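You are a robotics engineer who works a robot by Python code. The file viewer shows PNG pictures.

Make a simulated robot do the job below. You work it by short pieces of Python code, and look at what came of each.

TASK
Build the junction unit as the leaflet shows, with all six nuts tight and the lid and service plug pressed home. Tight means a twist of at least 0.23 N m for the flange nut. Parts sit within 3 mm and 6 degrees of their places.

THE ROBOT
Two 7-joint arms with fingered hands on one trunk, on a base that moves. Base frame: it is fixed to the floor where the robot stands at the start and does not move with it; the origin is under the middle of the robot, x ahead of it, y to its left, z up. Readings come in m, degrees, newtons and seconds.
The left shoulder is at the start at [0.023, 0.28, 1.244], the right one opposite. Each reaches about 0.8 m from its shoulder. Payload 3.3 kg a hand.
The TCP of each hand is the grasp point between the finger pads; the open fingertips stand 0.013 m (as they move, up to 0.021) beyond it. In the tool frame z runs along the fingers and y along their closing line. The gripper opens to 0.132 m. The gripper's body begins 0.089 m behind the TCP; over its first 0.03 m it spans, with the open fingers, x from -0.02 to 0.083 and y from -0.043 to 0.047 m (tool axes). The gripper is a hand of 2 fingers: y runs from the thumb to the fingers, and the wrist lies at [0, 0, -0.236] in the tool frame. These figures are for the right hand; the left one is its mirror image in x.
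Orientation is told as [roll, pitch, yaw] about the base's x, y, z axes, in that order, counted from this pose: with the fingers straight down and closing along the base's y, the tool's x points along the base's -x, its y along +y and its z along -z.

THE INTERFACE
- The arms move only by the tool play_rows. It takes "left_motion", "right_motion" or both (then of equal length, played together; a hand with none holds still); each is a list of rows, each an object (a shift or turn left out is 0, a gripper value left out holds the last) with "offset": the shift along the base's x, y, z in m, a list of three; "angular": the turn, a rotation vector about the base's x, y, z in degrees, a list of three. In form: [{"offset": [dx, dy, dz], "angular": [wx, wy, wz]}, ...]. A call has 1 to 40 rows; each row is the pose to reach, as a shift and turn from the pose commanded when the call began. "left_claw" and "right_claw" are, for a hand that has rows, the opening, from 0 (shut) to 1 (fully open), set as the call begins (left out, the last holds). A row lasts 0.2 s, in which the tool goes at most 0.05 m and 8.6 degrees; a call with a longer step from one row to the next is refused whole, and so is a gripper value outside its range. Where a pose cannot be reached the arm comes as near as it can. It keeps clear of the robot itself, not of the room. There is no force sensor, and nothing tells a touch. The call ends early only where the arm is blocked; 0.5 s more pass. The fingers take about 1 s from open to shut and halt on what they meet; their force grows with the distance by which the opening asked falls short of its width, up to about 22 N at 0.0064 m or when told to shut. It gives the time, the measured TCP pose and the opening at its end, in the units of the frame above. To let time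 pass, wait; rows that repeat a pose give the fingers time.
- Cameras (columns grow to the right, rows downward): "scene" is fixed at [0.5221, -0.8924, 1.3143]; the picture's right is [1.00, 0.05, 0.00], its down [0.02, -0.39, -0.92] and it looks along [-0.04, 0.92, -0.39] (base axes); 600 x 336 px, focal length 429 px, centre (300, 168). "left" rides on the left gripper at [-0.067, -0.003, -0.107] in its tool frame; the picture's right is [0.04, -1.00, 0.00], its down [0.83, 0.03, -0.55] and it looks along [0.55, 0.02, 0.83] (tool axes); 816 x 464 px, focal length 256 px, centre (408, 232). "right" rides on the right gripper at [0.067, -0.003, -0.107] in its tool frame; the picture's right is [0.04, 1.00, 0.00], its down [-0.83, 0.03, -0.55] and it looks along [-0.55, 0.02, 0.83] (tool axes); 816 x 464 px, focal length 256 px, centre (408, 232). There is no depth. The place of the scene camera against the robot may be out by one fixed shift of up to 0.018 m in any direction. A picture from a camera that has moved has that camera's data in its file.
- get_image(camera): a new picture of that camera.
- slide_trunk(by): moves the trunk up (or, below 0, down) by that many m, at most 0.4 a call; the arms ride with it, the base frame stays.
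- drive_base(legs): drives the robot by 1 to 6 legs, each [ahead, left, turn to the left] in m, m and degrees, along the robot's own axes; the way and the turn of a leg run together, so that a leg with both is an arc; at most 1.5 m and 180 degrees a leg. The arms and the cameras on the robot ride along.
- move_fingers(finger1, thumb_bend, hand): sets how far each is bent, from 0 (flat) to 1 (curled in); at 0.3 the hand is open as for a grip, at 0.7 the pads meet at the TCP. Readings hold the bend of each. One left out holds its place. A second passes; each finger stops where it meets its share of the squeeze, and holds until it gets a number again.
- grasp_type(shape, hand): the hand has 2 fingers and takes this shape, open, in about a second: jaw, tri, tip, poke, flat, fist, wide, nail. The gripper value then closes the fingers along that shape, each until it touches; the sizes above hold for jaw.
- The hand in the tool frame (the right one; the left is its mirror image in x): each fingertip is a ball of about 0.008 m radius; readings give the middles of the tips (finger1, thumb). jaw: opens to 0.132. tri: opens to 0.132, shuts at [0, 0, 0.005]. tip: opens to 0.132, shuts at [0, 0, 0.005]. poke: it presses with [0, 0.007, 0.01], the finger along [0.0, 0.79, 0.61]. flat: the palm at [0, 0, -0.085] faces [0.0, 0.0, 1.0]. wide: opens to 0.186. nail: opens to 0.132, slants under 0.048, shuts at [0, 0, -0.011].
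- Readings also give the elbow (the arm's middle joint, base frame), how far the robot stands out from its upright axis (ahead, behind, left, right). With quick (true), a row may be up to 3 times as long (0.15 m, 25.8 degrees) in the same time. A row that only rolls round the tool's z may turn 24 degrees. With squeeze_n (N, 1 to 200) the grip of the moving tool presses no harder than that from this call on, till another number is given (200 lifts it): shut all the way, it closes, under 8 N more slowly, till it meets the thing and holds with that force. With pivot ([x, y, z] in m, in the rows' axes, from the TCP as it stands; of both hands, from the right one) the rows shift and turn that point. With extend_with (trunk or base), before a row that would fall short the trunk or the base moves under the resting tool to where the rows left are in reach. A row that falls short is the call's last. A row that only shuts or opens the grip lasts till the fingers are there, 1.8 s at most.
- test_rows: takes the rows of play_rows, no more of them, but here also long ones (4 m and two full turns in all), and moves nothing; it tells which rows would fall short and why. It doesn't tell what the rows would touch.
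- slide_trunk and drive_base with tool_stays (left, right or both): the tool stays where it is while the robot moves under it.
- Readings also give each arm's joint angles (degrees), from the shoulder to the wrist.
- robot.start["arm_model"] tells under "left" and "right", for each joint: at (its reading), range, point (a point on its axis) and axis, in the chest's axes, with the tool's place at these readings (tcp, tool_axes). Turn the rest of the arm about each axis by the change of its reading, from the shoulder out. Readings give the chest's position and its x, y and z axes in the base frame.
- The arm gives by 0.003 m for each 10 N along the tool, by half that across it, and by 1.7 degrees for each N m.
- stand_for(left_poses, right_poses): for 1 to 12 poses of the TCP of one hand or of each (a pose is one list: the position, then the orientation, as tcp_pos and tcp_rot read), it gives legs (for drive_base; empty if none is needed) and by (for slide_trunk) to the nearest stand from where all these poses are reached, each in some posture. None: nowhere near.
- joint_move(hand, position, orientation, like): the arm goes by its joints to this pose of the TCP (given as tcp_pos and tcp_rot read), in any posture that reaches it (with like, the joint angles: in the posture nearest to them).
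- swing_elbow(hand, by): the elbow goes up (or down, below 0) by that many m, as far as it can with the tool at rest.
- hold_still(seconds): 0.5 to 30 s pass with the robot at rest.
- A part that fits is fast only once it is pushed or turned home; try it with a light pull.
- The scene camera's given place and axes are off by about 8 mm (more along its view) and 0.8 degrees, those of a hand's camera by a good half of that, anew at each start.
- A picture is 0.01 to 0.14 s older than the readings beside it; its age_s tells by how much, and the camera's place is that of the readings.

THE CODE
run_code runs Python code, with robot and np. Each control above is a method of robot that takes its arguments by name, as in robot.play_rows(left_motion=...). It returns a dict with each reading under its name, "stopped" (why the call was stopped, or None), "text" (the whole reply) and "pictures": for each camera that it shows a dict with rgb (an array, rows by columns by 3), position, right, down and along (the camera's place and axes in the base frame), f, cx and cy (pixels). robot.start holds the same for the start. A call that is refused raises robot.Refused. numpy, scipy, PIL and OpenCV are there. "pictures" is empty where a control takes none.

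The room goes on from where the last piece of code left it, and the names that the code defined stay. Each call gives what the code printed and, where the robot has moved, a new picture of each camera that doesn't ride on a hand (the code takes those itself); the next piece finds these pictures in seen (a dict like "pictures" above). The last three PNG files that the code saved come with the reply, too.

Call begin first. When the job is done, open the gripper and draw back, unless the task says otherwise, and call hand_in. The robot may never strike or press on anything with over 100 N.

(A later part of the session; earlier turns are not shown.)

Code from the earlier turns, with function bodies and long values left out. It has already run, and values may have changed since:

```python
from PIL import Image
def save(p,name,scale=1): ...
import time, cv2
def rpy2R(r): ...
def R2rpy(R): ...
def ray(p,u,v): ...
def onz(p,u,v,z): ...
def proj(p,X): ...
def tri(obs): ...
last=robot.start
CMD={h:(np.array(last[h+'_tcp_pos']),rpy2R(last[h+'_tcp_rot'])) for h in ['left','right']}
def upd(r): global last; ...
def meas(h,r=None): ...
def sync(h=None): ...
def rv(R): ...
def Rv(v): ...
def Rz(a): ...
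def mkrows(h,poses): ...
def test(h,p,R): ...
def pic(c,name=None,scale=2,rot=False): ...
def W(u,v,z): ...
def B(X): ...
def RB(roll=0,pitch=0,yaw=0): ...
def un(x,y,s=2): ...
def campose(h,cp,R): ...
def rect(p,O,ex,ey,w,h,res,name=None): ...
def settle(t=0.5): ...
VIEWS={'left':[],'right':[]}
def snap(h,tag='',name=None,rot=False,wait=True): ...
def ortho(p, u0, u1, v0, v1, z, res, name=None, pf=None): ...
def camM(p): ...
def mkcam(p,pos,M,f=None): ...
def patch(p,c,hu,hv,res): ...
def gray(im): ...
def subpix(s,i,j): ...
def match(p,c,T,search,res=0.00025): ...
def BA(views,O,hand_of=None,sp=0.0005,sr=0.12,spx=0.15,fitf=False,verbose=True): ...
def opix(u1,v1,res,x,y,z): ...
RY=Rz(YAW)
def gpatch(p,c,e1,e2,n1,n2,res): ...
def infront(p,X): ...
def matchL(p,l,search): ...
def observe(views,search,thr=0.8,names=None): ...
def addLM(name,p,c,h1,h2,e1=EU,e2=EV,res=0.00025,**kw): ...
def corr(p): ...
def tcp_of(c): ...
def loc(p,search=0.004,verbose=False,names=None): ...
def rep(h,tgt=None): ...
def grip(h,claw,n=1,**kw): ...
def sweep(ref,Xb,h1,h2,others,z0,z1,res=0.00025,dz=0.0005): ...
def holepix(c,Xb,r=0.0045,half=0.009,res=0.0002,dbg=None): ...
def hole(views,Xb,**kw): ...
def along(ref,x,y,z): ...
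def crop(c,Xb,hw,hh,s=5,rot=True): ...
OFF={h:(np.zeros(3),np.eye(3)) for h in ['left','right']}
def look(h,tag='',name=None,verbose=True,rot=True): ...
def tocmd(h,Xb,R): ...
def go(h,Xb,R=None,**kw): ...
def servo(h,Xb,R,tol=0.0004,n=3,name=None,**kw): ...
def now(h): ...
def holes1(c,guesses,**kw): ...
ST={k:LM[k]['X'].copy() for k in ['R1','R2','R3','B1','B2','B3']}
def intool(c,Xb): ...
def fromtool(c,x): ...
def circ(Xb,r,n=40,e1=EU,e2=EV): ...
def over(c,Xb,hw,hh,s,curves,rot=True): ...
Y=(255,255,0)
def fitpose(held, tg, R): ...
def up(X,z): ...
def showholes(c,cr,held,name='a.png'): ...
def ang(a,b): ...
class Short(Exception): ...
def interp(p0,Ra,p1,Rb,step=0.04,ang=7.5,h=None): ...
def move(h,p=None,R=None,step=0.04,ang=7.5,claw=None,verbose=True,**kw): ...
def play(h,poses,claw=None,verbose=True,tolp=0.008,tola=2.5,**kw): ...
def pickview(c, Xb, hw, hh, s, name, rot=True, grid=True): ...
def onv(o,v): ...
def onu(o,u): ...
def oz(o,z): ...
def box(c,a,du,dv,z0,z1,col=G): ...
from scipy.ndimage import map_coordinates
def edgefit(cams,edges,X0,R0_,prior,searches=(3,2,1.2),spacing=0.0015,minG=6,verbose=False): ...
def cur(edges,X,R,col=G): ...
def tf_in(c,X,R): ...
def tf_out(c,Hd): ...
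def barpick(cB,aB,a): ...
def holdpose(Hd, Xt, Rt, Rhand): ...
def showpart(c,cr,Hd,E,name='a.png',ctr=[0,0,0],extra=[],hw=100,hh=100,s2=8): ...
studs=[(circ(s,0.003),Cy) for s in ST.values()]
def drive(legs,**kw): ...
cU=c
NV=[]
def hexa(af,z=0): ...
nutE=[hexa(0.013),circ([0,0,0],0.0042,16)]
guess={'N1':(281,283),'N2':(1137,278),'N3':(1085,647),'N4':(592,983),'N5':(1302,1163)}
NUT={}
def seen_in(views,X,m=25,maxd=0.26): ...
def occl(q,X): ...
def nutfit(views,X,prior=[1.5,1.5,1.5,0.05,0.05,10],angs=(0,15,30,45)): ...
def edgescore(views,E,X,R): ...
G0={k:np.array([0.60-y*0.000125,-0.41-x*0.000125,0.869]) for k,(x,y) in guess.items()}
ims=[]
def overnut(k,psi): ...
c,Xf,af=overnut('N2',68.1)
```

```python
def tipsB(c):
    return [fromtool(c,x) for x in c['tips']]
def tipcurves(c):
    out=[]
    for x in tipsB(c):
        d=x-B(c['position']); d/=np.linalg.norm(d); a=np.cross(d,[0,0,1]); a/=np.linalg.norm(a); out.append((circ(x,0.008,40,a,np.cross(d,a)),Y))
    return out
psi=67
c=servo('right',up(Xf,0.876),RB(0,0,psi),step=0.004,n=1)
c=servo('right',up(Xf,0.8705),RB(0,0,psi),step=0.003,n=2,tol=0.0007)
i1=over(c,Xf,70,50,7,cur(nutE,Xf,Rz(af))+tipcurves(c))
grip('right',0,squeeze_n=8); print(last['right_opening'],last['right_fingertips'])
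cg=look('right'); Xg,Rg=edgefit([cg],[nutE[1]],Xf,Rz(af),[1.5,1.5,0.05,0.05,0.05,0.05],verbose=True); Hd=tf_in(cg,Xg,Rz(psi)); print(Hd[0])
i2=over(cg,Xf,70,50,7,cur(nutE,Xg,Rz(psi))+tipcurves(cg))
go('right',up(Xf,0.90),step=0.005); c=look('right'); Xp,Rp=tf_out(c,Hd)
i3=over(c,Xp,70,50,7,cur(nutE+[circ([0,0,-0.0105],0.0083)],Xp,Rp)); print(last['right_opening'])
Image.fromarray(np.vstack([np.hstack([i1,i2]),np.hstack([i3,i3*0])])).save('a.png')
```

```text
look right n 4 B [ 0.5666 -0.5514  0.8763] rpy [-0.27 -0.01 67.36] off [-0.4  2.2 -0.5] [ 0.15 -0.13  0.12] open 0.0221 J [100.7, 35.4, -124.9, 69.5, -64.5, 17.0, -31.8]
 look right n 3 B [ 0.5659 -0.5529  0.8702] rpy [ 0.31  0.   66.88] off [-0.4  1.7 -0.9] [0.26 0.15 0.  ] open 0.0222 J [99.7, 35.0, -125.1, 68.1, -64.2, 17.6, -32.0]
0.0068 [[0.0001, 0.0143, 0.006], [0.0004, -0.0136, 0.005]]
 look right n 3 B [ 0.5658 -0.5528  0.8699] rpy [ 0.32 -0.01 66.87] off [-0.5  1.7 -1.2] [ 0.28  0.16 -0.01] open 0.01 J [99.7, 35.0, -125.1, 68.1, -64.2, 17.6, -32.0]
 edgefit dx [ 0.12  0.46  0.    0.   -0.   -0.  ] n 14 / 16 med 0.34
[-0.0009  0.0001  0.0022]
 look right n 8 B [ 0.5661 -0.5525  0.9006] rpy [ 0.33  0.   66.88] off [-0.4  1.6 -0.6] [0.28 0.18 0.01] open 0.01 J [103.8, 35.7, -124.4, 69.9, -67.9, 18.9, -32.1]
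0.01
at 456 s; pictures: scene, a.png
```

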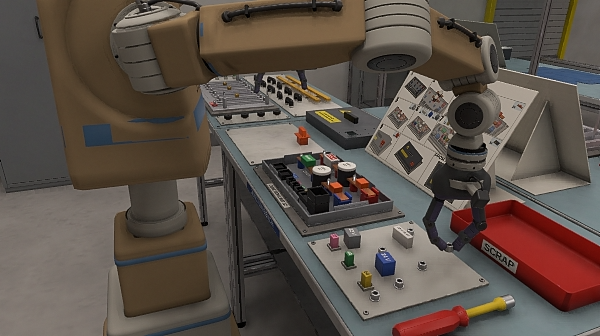

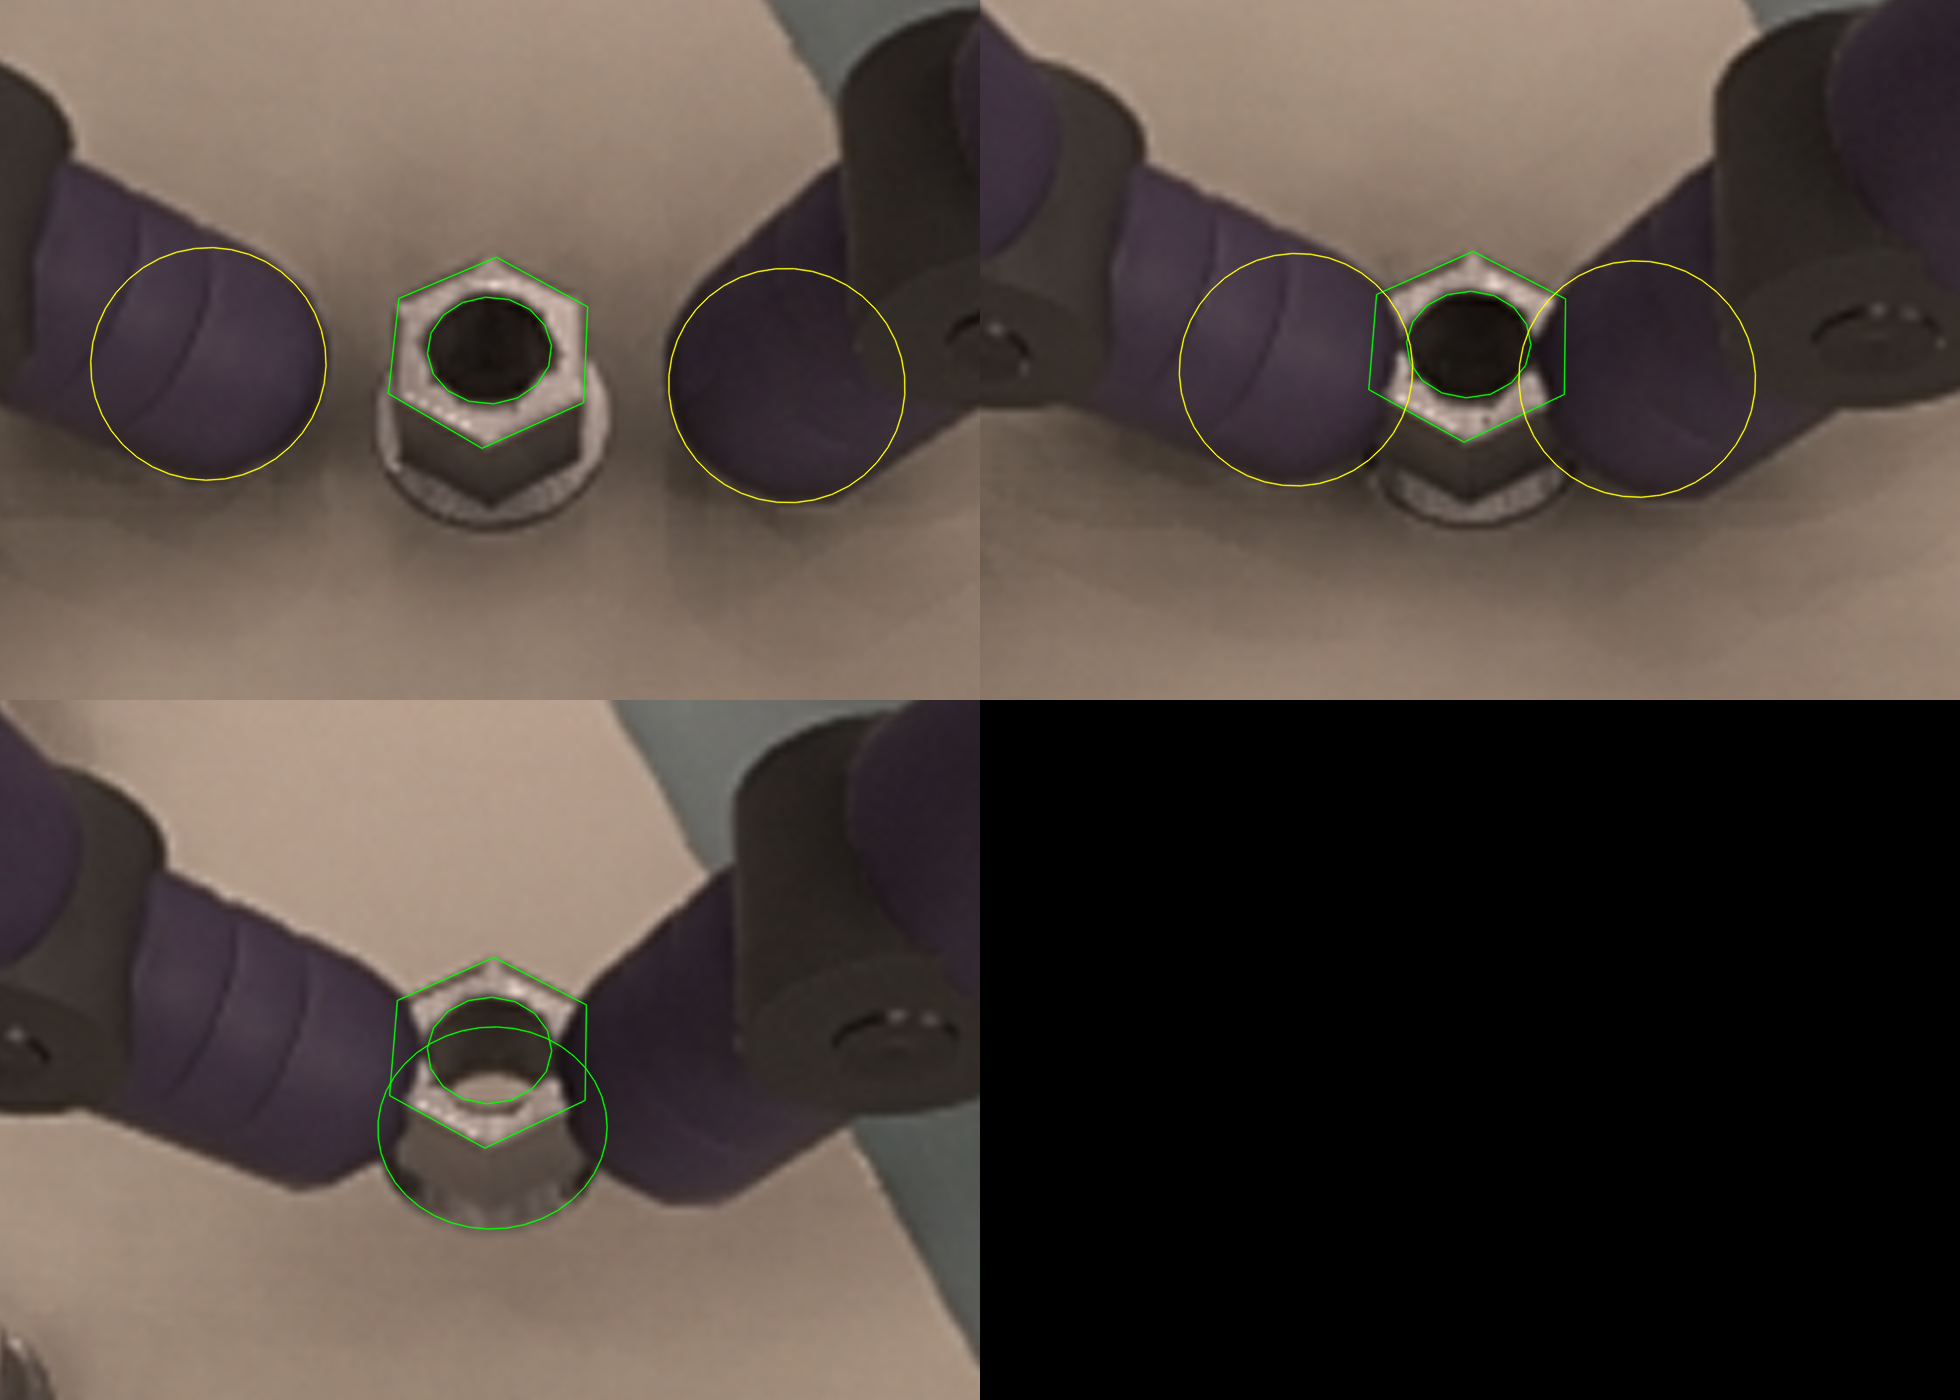

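```python
go('right',up(Xf,0.965),step=0.015)
go('right',up(ST['B3'],0.965),RB(0,0,90),step=0.025); c=look('right')
go('left',[0.43,-0.10,0.97],RB(0,0,125),step=0.03); cl=look('left')
c=servo('right',up(ST['B3'],0.925),RB(0,0,90),step=0.008,n=1); cl=look('left')
# nut model in the tool-aligned frame (vertex along x = toward/away from camera)
def arc(r,z,a0,a1,n=8):
    a=np.radians(np.linspace(a0,a1,n+1)); return np.c_[r*np.cos(a),r*np.sin(a),np.full(n+1,z)]
hx=hexa(0.013)
def part_of(a,b,t): return a+(b-a)*t
nutH=[arc(0.0042,0,-60,60),arc(0.0042,0,120,240),[part_of(hx[0],hx[5],.7),hx[0],part_of(hx[0],hx[1],.7)],[part_of(hx[3],hx[2],.7),hx[3],part_of(hx[3],hx[4],.7)],arc(0.0083,-0.0105,135,225)]
Xp,Rp=tf_out(c,Hd); print(Xp,rv(Rp))
Xp,Rp=edgefit([c],nutH,Xp,Rp,[0.5,1,0.3,8,0.5,0.5],spacing=0.0008,searches=(2,1.5,1),verbose=True); Hd=tf_in(c,Xp,Rp)
showpart(c,cl,Hd,nutH+[circ([0,0,-0.0105],0.0083)],extra=studs,hw=50,hh=50,s2=14)
```

```text
look right n 13 B [ 0.4775 -0.2433  0.9649] rpy [-0.    0.21 89.96] off [-1.2  2.3 -0.7] [ 0.07  0.17 -0.03] open 0.0099 J [111.6, 2.2, -109.2, 92.1, -71.0, 19.7, -0.3]
 look left n 22 B [ 0.4304 -0.0979  0.9681] rpy [ -0.     0.09 125.05] off [ 0.4  2.1 -1.9] [-0.07 -0.05  0.05] open 0.1314 J [115.1, 1.6, -109.0, 104.7, -66.3, 18.5, 48.0]
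 look right n 10 B [ 0.4792 -0.2453  0.9249] rpy [-0.01  0.14 89.96] off [-0.5  1.1 -0.8] [-0.07  0.17 -0.07] open 0.0091 J [106.3, 1.5, -112.1, 90.7, -68.3, 14.8, -0.9]
 look left n 19 B [ 0.4304 -0.0979  0.9682] rpy [ -0.     0.09 125.04] off [ 0.4  2.1 -1.8] [-0.07 -0.05  0.04] open 0.1314 J [115.1, 1.6, -109.0, 104.7, -66.3, 18.5, 48.0]
[ 0.479  -0.2444  0.9227] [-0.3725 -0.1428 90.0904]
 edgefit dx [ 0.02 -1.19  1.91 -0.92  0.17  0.13] n 53 / 56 med 0.22
part [ 0.4791 -0.2455  0.9246] [-0.96  0.72 90.22]
at 467 s; pictures: scene, a.png
```

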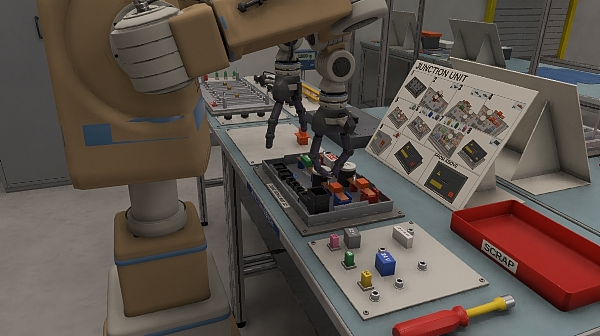

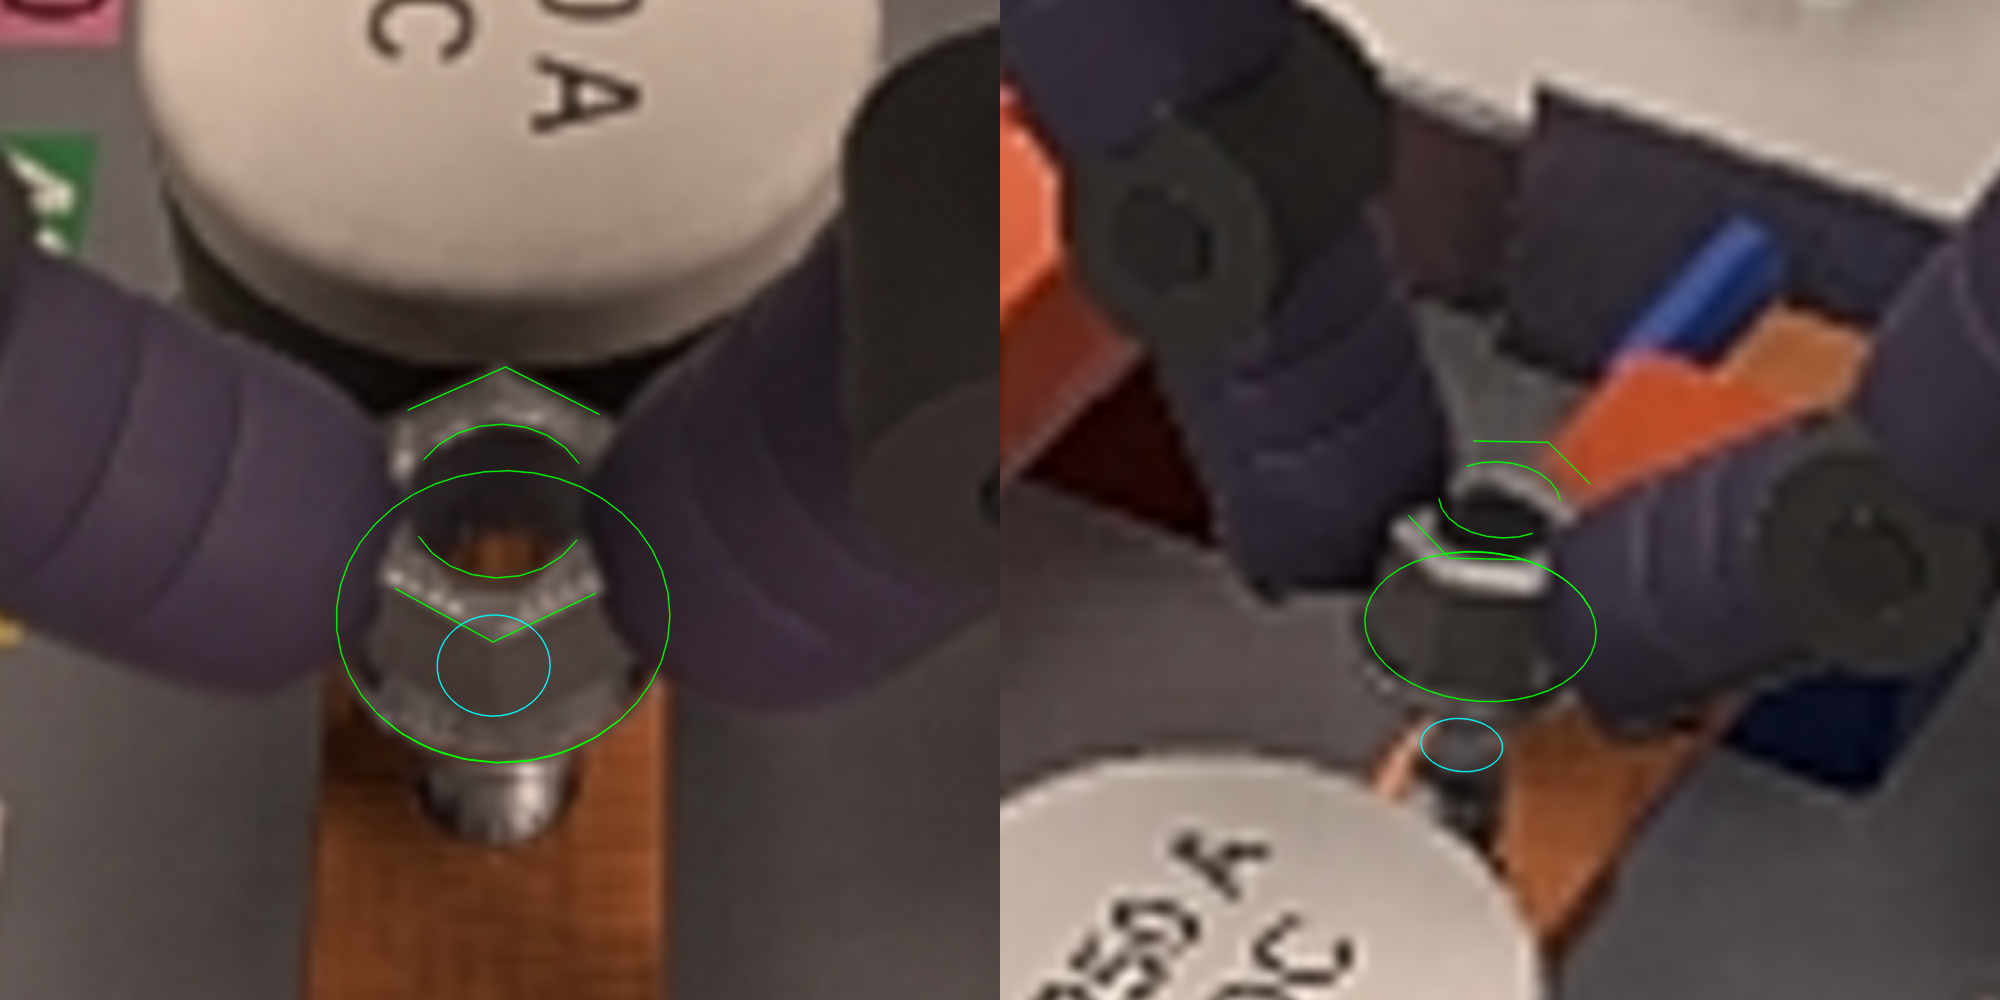

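```python
Hd=tf_in(cg,Xg,Rz(psi)); Xp,Rp=tf_out(c,Hd)
EL=[circ([0,0,0],0.0042,16),[hx[5],hx[0],part_of(hx[0],hx[1],.7)]]
Xp,Rp=edgefit([c,cl],lambda k:nutH if k==0 else EL,Xp,Rp,[0.5,1,1,8,0.5,0.5],spacing=0.0008,searches=(1.5,1.2,1),verbose=True); Hd=tf_in(c,Xp,Rp); print(Hd[0])
showpart(c,cl,Hd,nutE+[circ([0,0,-0.0105],0.0083)],extra=studs,hw=35,hh=35,s2=20)
```

```text
edgefit dx [-0.02 -0.3   0.35 -0.09  0.1   0.13] n 97 / 103 med 0.19
[-0.0006  0.0001  0.0018]
part [ 0.479  -0.2447  0.9231] [-0.36  0.   90.22]
at 467 s; pictures: a.png
```

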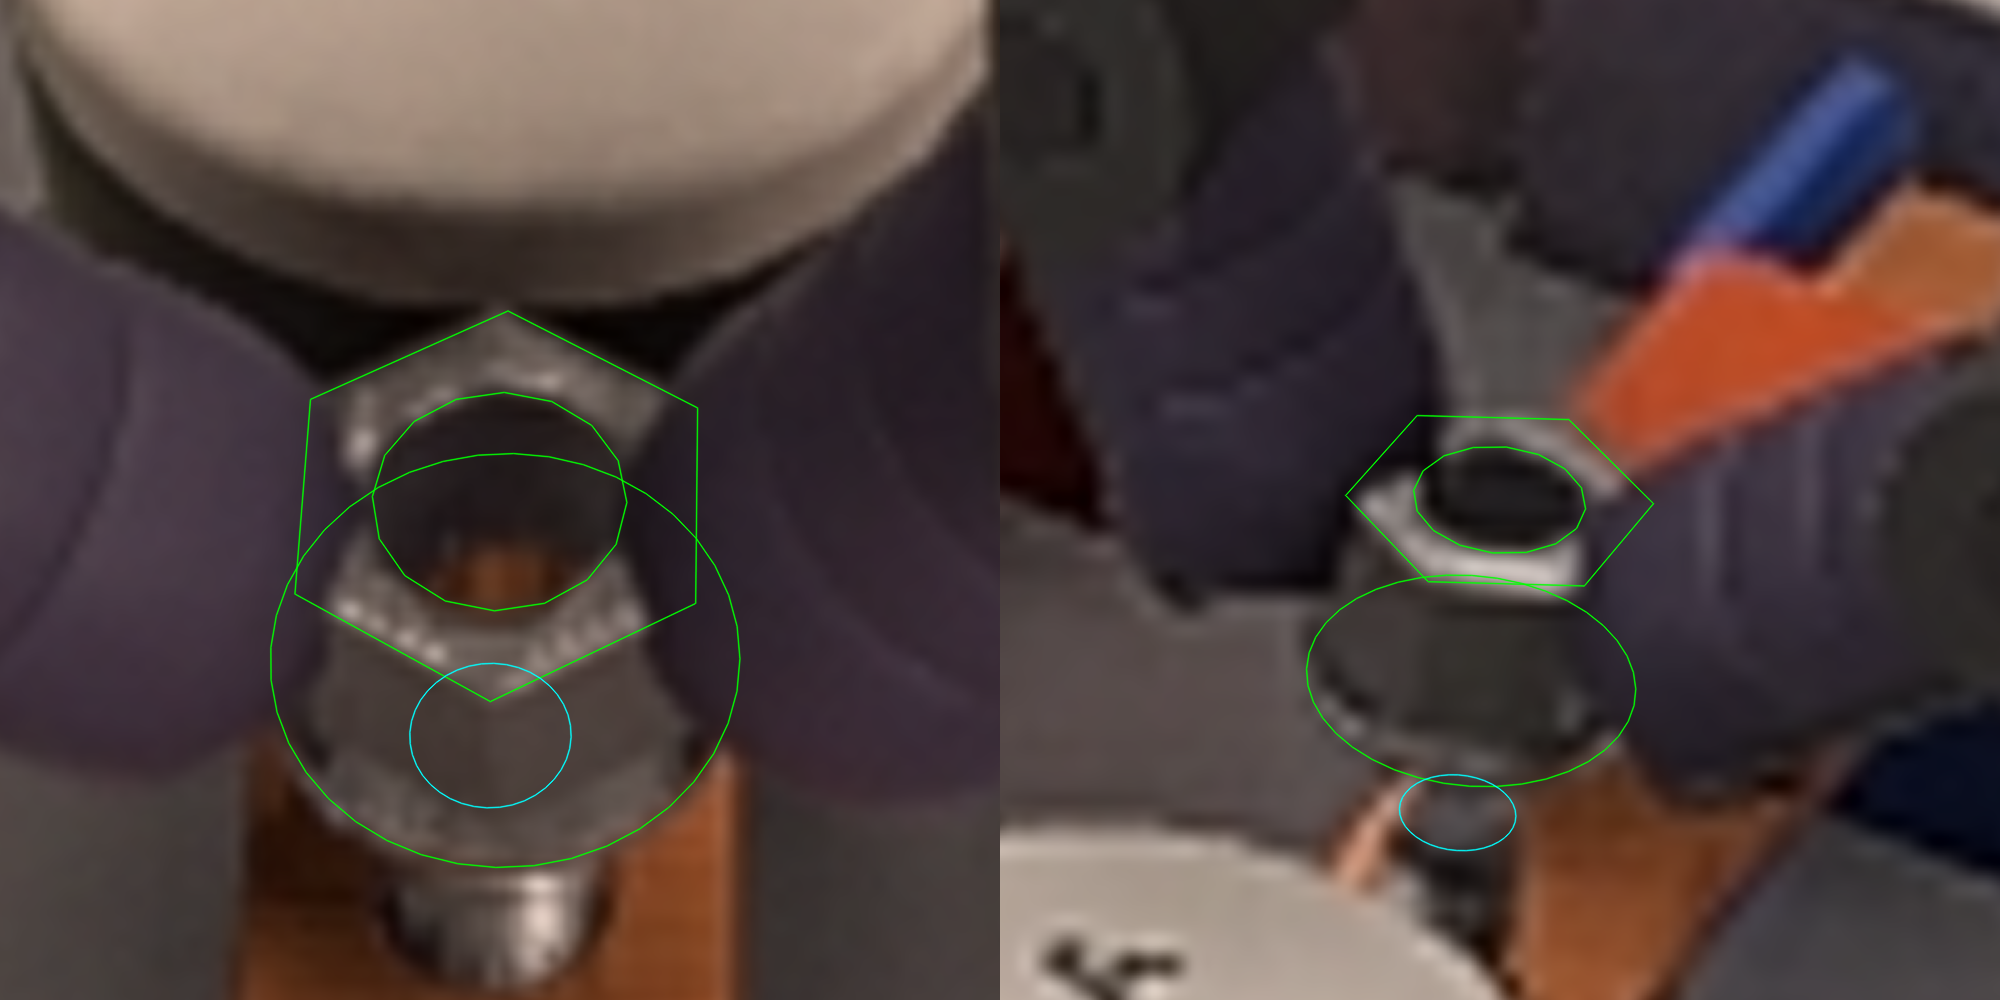

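```python
X,R=holdpose(Hd,up(ST['B3'],0.9172),Rz(90),RB(0,0,90))
c=servo('right',X,R,step=0.003,tol=0.0004,n=4)
ims=[]
for dz in [0.002,0.004,0.0055]:
    go('right',up(X,X[2]-dz),R,step=0.001); c=look('right'); cl=look('left',verbose=False)
    Xp,Rp=tf_out(c,Hd)
    X2,R2=edgefit([c,cl],lambda k:nutH if k==0 else EL,Xp,Rp,[0.5,1,1,8,0.5,0.5],spacing=0.0008,searches=(1.5,1.2,1),verbose=True); print(Xp,X2)
    E=nutE+[circ([0,0,-0.0105],0.0083)]
    ims.append(np.vstack([over(c,Xp,30,30,10,cur(E,Xp,Rp)+studs),over(cl,Xp,20,20,15,cur(E,Xp,Rp)+studs)]))
    if X2[2]-Xp[2]>0.0006 or OFF['right'][0][2]>0.0008: break
Image.fromarray(np.hstack(ims)).save('a.png')
```

```text
look right n 10 B [ 0.4786 -0.2449  0.919 ] rpy [-0.01  0.14 89.96] off [-0.4  0.9 -0.8] [-0.21  0.16  0.14] open 0.0091 J [105.6, 1.3, -112.4, 90.5, -67.9, 14.1, -0.9]
 look right n 9 B [ 0.4786 -0.2439  0.9165] rpy [-0.01 -0.16 89.66] off [-0.3  1.7 -1.4] [-0.05  0.15  0.07] open 0.0091 J [105.1, 1.3, -112.5, 90.4, -67.7, 13.7, -0.7]
 edgefit dx [-0.03  0.01 -0.05 -1.51  0.1   0.12] n 100 / 103 med 0.22
[ 0.4785 -0.2432  0.9146] [ 0.4785 -0.2432  0.9146]
 look right n 9 B [ 0.4786 -0.2444  0.9161] rpy [-0.01 -0.15 89.65] off [-0.2  2.  -0.3] [ 0.09  0.14 -0.02] open 0.0091 J [105.1, 1.4, -112.5, 90.5, -67.7, 13.6, -0.7]
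 edgefit dx [-0.01  0.09 -0.07  0.22  0.04  0.13] n 102 / 103 med 0.17
[ 0.4785 -0.2437  0.9143] [ 0.4785 -0.2437  0.9143]
 look right n 9 B [ 0.478  -0.2446  0.9133] rpy [-0.01 -0.14 89.66] off [-0.7  2.1 -0.5] [ 0.24  0.13 -0.1 ] open 0.0091 J [104.7, 1.5, -112.6, 90.6, -67.5, 13.3, -0.6]
 edgefit dx [ 0.1   0.05 -0.02  0.1  -0.06  0.12] n 99 / 103 med 0.16
[ 0.4778 -0.244   0.9115] [ 0.4779 -0.2439  0.9115]
at 474 s; pictures: scene, a.png
```

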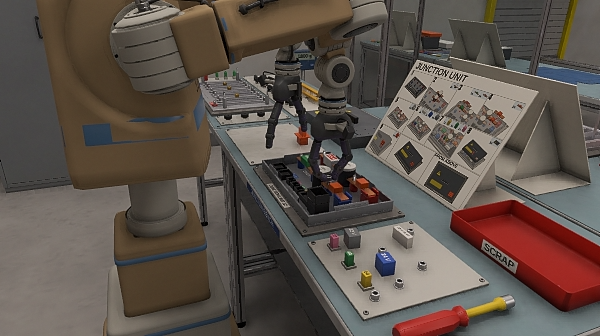

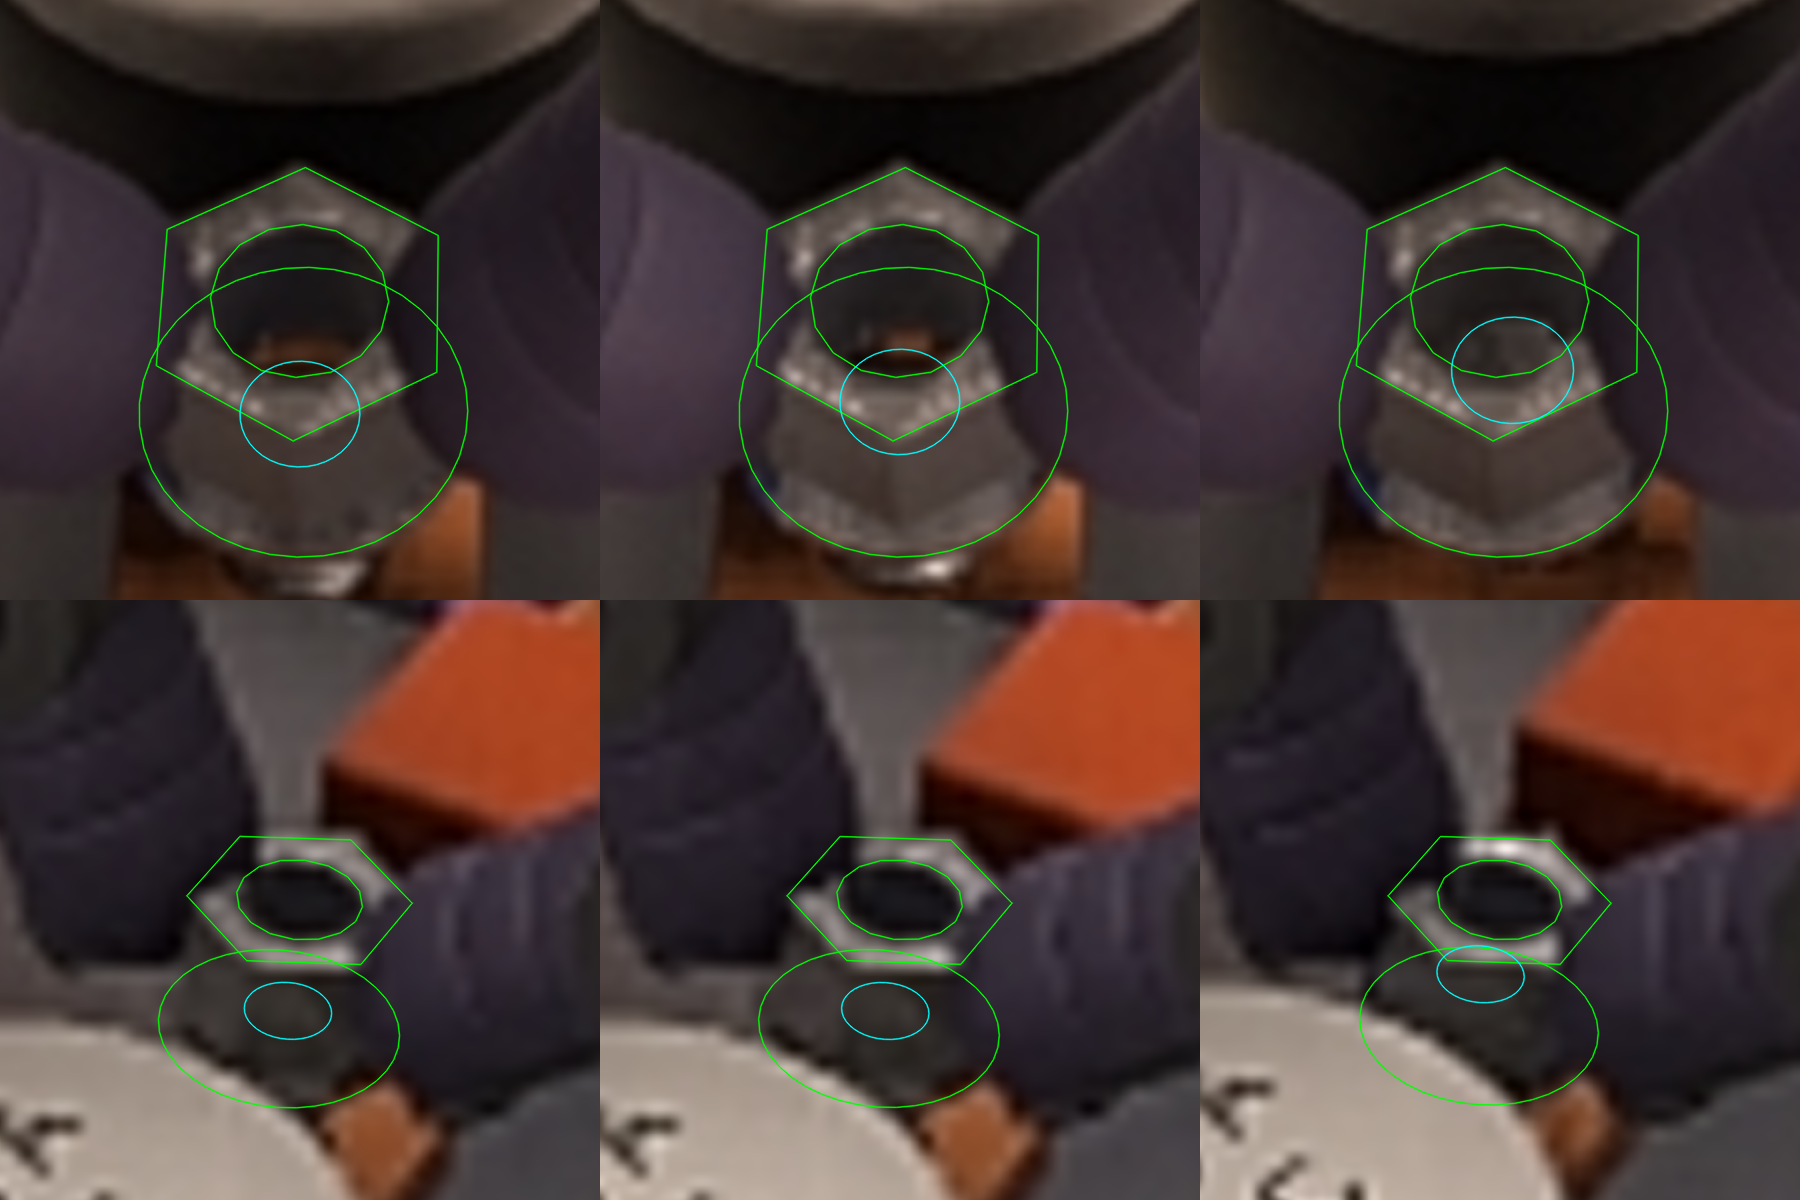

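```python
ims=[]
for dz in [0.007,0.0085,0.010,0.0115,0.013]:
    go('right',up(X,X[2]-dz),R,step=0.001); c=look('right'); cl=look('left',verbose=False)
    Xp,Rp=tf_out(c,Hd)
    X2,R2=edgefit([c,cl],lambda k:nutH if k==0 else EL,Xp,Rp,[0.5,1,1,8,0.5,0.5],spacing=0.0008,searches=(1.5,1.2,1),verbose=True); print(Xp,X2)
    ims.append(np.vstack([over(c,Xp,25,25,8,cur(E,Xp,Rp)+studs),over(cl,Xp,20,20,10,cur(E,Xp,Rp)+studs)]))
    if X2[2]-Xp[2]>0.0005 or OFF['right'][0][2]>0.0006: break
Image.fromarray(np.hstack(ims)).save('a.png')
```

```text
look right n 8 B [ 0.4785 -0.2446  0.9116] rpy [ 0.24  0.33 89.67] off [-0.8  2.2 -0.9] [-0.09  0.37 -0.17] open 0.009 J [104.5, 0.8, -113.0, 89.6, -67.7, 13.7, -1.0]
 edgefit dx [ 0.16  0.05  0.01  0.56 -0.02  0.09] n 99 / 103 med 0.17
[ 0.4783 -0.244   0.9098] [ 0.4785 -0.2439  0.9098]
 look right n 8 B [ 0.4787 -0.245   0.9113] rpy [-0.36  0.05 89.65] off [-0.6  1.9 -0.1] [-0.14  0.02 -0.26] open 0.009 J [104.5, 1.3, -112.8, 90.6, -67.4, 12.7, -0.5]
 edgefit dx [ 0.21  0.12 -0.17  1.55  0.06  0.14] n 99 / 103 med 0.16
[ 0.4786 -0.2444  0.9095] [ 0.4788 -0.2443  0.9094]
 look right n 8 B [ 0.4786 -0.245   0.9097] rpy [ 0.18 -0.17 90.14] off [-0.6  1.7  0.6] [0.03 0.2  0.15] open 0.0092 J [104.3, 1.4, -113.0, 90.0, -67.2, 13.2, -1.6]
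 edgefit dx [0.28 0.33 0.46 0.72 0.14 0.11] n 97 / 103 med 0.18
[ 0.4784 -0.2443  0.9079] [ 0.4787 -0.244   0.9084]
at 480 s; pictures: scene, a.png
```

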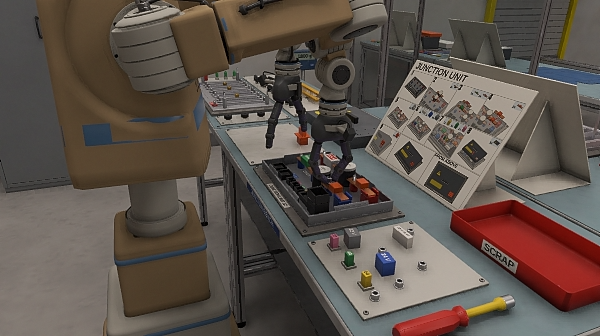

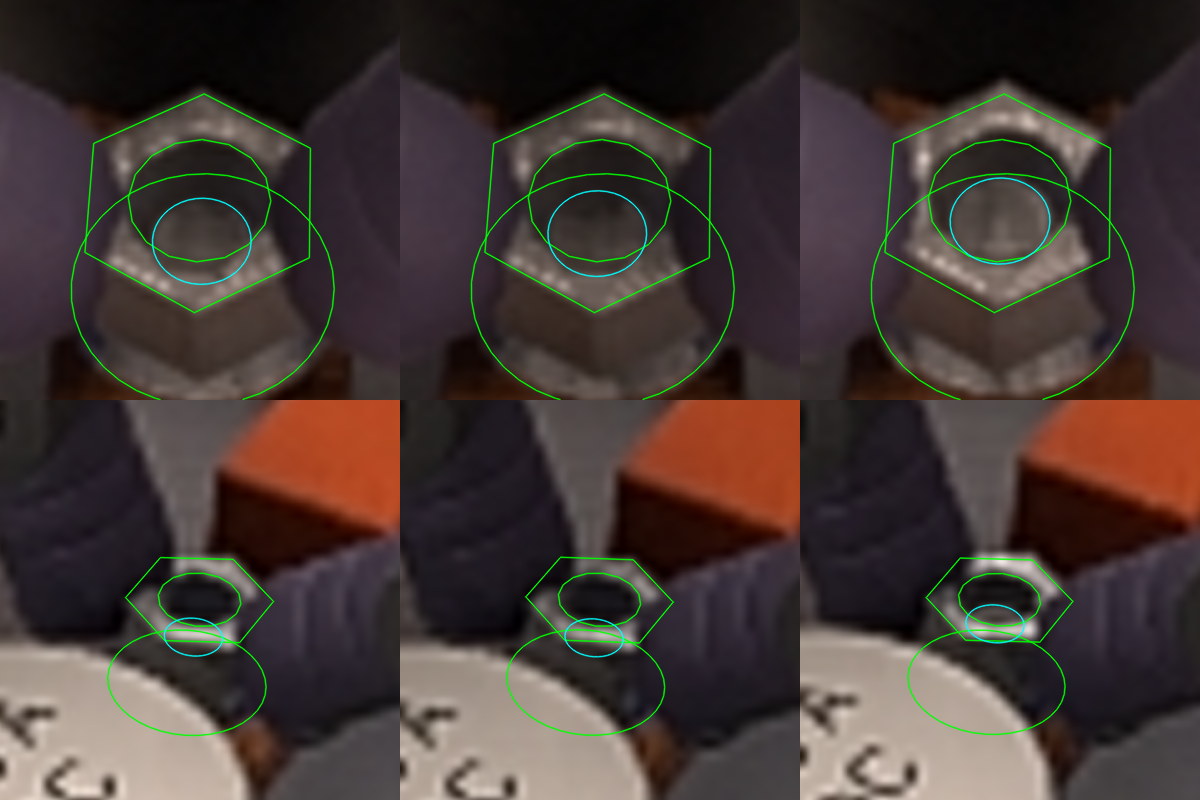

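```python
def nutmeas(c,st,z,an,cl=None,verbose=False):
    # nut on a stud: height and turn
    X,R=edgefit([c],[hexa(0.013),circ([0,0,0],0.0042,16)],up(ST[st],z),Rz(an),[0.03,0.03,2,0.05,0.05,8],spacing=0.0008,searches=(2.5,1.5,1),verbose=verbose)
    return X[2],rv(R)[2]
st='B3'; zt=0.9084; dzg=0.0018
def stroke(st,zt,a0=120,a1=60,sq=10,dz=0.0002):
    go('right',up(ST[st],zt+dzg),RB(0,0,a0),step=0.003,ang=12 if False else 7.5)
    grip('right',0,squeeze_n=sq)
    go('right',up(ST[st],zt+dzg-dz),RB(0,0,a1),step=0.003)
    c1=look('right',verbose=False)
    grip('right',0.15)
    return c1
go('right',up(ST[st],zt+dzg-0.0003),RB(0,0,60),step=0.003); c=look('right')
ims=[over(c,up(ST[st],zt),40,40,6,cur(E,up(ST[st],zt),Rz(60)))]
grip('right',0.15); c=look('right'); z,an=nutmeas(c,st,zt,60); print(z,an); ims.append(over(c,up(ST[st],zt),40,40,6,cur(E,up(ST[st],z),Rz(an))))
t0=time.time()
for i in range(3):
    c1=stroke(st,z); c=look('right'); z,an=nutmeas(c,st,z,60); print(z,an,last['t'],time.time()-t0)
    ims+=[over(c1,up(ST[st],zt),40,40,6,[]),over(c,up(ST[st],zt),40,40,6,cur(E,up(ST[st],z),Rz(an)))]
Image.fromarray(np.vstack([np.hstack(ims[0::2]),np.hstack(ims[1::2])])).save('a.png')
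```

```text
look right n 8 B [ 0.4785 -0.2445  0.9092] rpy [ 0.16 -0.   59.76] off [-0.5  1.2 -0.1] [ 0.11  0.33 -0.1 ] open 0.0092 J [101.5, 1.8, -109.4, 88.5, -71.3, 10.9, 26.9]
 look right n 8 B [ 0.4783 -0.2442  0.9087] rpy [ 0.12  0.   59.95] off [-0.6  1.5 -0.5] [0.09 0.31 0.1 ] open 0.02 J [101.5, 1.8, -109.3, 88.8, -71.2, 10.7, 27.0]
0.9082760682881491 63.35694413774469
 look right n 8 B [ 0.4782 -0.2443  0.9092] rpy [-0.06  0.1  59.85] off [-0.8  1.3 -1.2] [-0.03  0.3  -0.06] open 0.0202 J [102.8, 1.6, -109.9, 89.4, -70.7, 11.8, 27.8]
0.908081498957128 64.87324270613125 490.5 11.847376108169556
 look right n 9 B [ 0.4787 -0.2445  0.9101] rpy [ 0.04 -0.21 60.26] off [-0.5  0.9 -0.9] [0.17 0.23 0.2 ] open 0.0189 J [101.9, 2.2, -108.7, 89.3, -71.7, 10.8, 26.8]
0.9080149934311333 64.3206345359668 497.7 25.70111870765686
 look right n 7 B [ 0.4778 -0.2432  0.9089] rpy [-0.05  0.04 59.69] off [-1.1  1.8 -1.5] [ 0.11  0.21 -0.11] open 0.0195 J [101.7, 1.7, -109.0, 89.0, -71.6, 10.7, 27.6]
0.9078618563261543 64.41405894127385 504.5 37.90593910217285
at 505 s; pictures: scene, a.png
```

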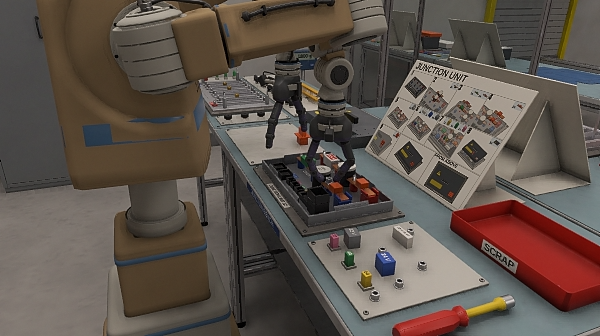

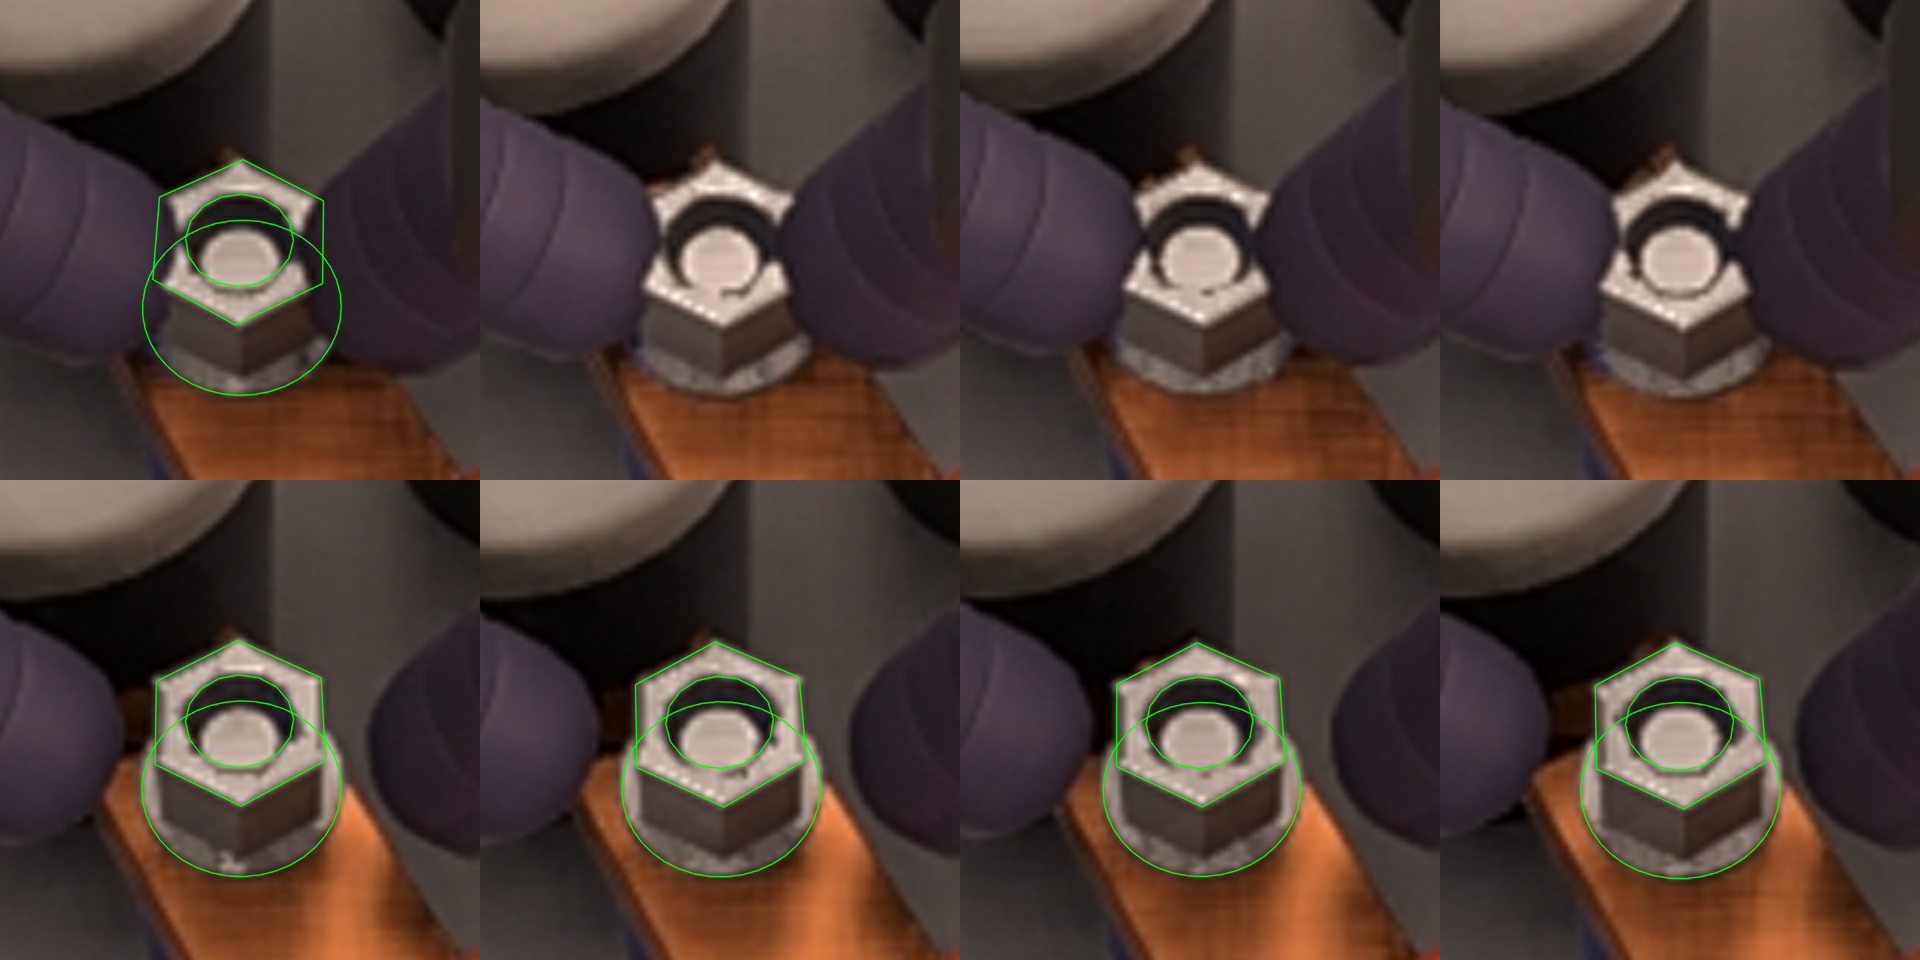

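```python
def roll(h,d,per=15,claw=None,**kw):
    p,R=CMD[h]; n=int(np.ceil(abs(d)/per-1e-9))
    return play(h,[(p,R@Rz(-d*i/n)) for i in range(1,n+1)],claw=claw,verbose=False,**kw)   # d: change of yaw
def rundown(st,z,nmax,a1=60,span=60,sq=10,h='right',zstop=0.0):
    log=[]
    for i in range(nmax):
        roll(h,span)
        go(h,up(ST[st],z+dzg),RB(0,0,a1+span),step=0.003,claw=0,squeeze_n=sq)
        grip(h,0,squeeze_n=sq)
        roll(h,-span)
        grip(h,0.15)
        c=look(h,verbose=False); z2,an=nutmeas(c,st,z,a1+4)
        log.append((round(z2,5),round(an,1)))
        if abs(z2-z)<0.001: z=z2
        if an>a1+11 or z<zstop: break
    print(log); return z,an,c
t0=time.time()
z,an,c=rundown('B3',z,14); print(time.time()-t0)
Image.fromarray(over(c,up(ST[st],z),50,40,10,cur(E,up(ST[st],z),Rz(an)))).save('a.png')
```

```text
[(np.float64(0.90765), np.float64(65.7)), (np.float64(0.90744), np.float64(65.1)), (np.float64(0.90719), np.float64(66.2)), (np.float64(0.90687), np.float64(67.2)), (np.float64(0.90676), np.float64(64.9)), (np.float64(0.90647), np.float64(65.1)), (np.float64(0.90625), np.float64(65.7)), (np.float64(0.90606), np.float64(65.8)), (np.float64(0.90593), np.float64(65.2)), (np.float64(0.9056), np.float64(65.3)), (np.float64(0.90498), np.float64(68.6)), (np.float64(0.90492), np.float64(65.7)), (np.float64(0.90481), np.float64(67.3)), (np.float64(0.90437), np.float64(69.5))]
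131.65343832969666
at 578 s; pictures: scene, a.png
```

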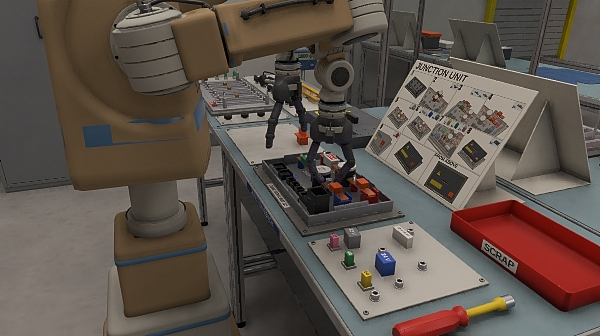

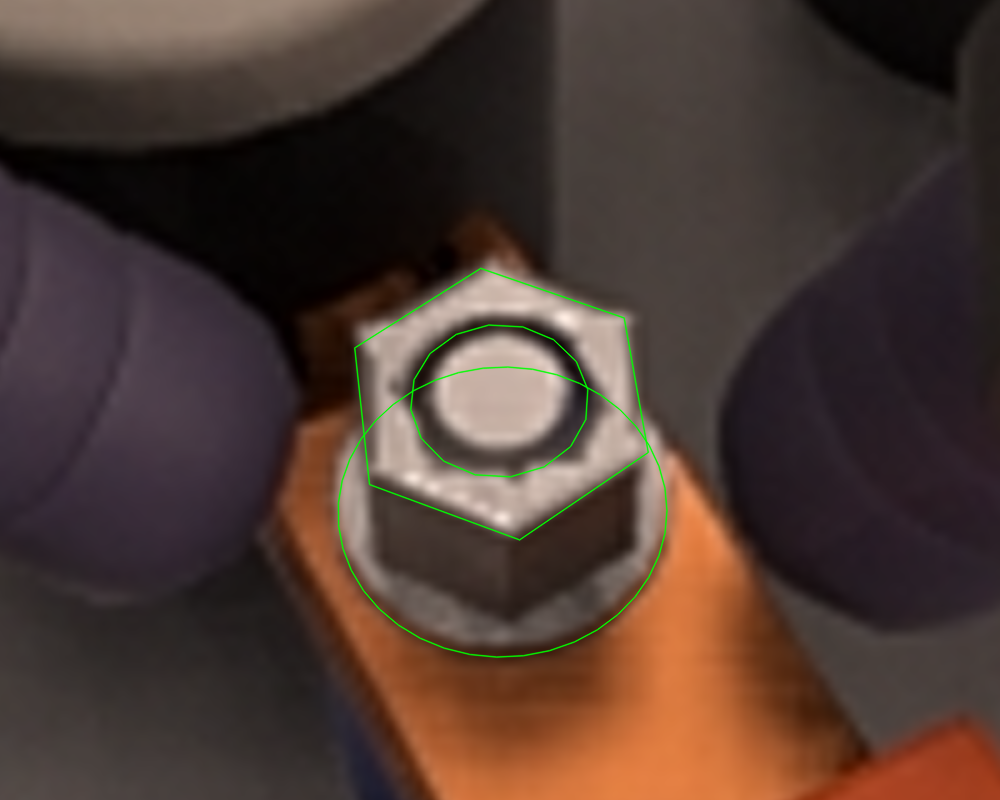

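```python
def nutmeas(c,st,z,an,zr=0.0008,ar=30,X0=None):
    im=cv2.GaussianBlur(c['rgb'].astype(np.float32),(0,0),0.5)
    X0=ST[st] if X0 is None else X0
    t=np.linspace(0.1,0.9,9)[:,None]; h6=hexa(0.0131); P=np.array([a+(b-a)*t for a,b in zip(h6[:-1],h6[1:])])
    def sc(z,a):
        uv=proj(c,(up(X0,z)+P@Rz(a).T)@RY.T); d=uv[:,-1]-uv[:,0]; d/=np.linalg.norm(d,axis=1)[:,None]; n_=np.c_[-d[:,1],d[:,0]][:,None]
        f=lambda q:np.stack([map_coordinates(im[...,ch],[q[...,1]-.5,q[...,0]-.5],order=1,mode='nearest') for ch in range(3)],-1)
        return np.sqrt(np.linalg.norm((f(uv+0.5*n_)-f(uv-0.5*n_)),axis=2)+3).mean()
    best=max((sc(z+dz,an+da),z+dz,an+da) for dz in np.arange(-zr,zr+1e-6,0.0004) for da in np.arange(-ar,ar,3))
    _,z,an=best
    best=max((sc(z+dz,an+da),z+dz,an+da) for dz in np.arange(-0.0003,0.00031,0.0001) for da in np.arange(-2,2.1,0.5))
    return round(float(best[1]),5),round(float(best[2]),1)
z,an=nutmeas(c,'B3',0.905,75); print(z,an)
def rundown(st,z,nmax,a1=60,span=60,sq=10,h='right',zstop=0.0,lag=12):
    log=[]
    for i in range(nmax):
        roll(h,span)
        go(h,up(ST[st],z+dzg),RB(0,0,a1+span),step=0.003)
        grip(h,0,squeeze_n=sq)
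        roll(h,-span)
        grip(h,0.15)
        c=look(h,verbose=False); z,an=nutmeas(c,st,z-0.0002,a1+24)
        log.append((z,an))
        if an>a1+lag or z<zstop: break
    print(log); return z,an,c
z,an,c=rundown('B3',z,9)
Image.fromarray(over(c,up(ST[st],z),50,40,10,cur(E,up(ST[st],z),Rz(an)))).save('a.png')
```

```text
0.9049 65.0
[(0.9045, 65.0), (0.9043, 67.0), (0.904, 68.5), (0.904, 69.5), (0.9038, 67.5), (0.9034, 86.0)]
at 613 s; pictures: scene, a.png
```

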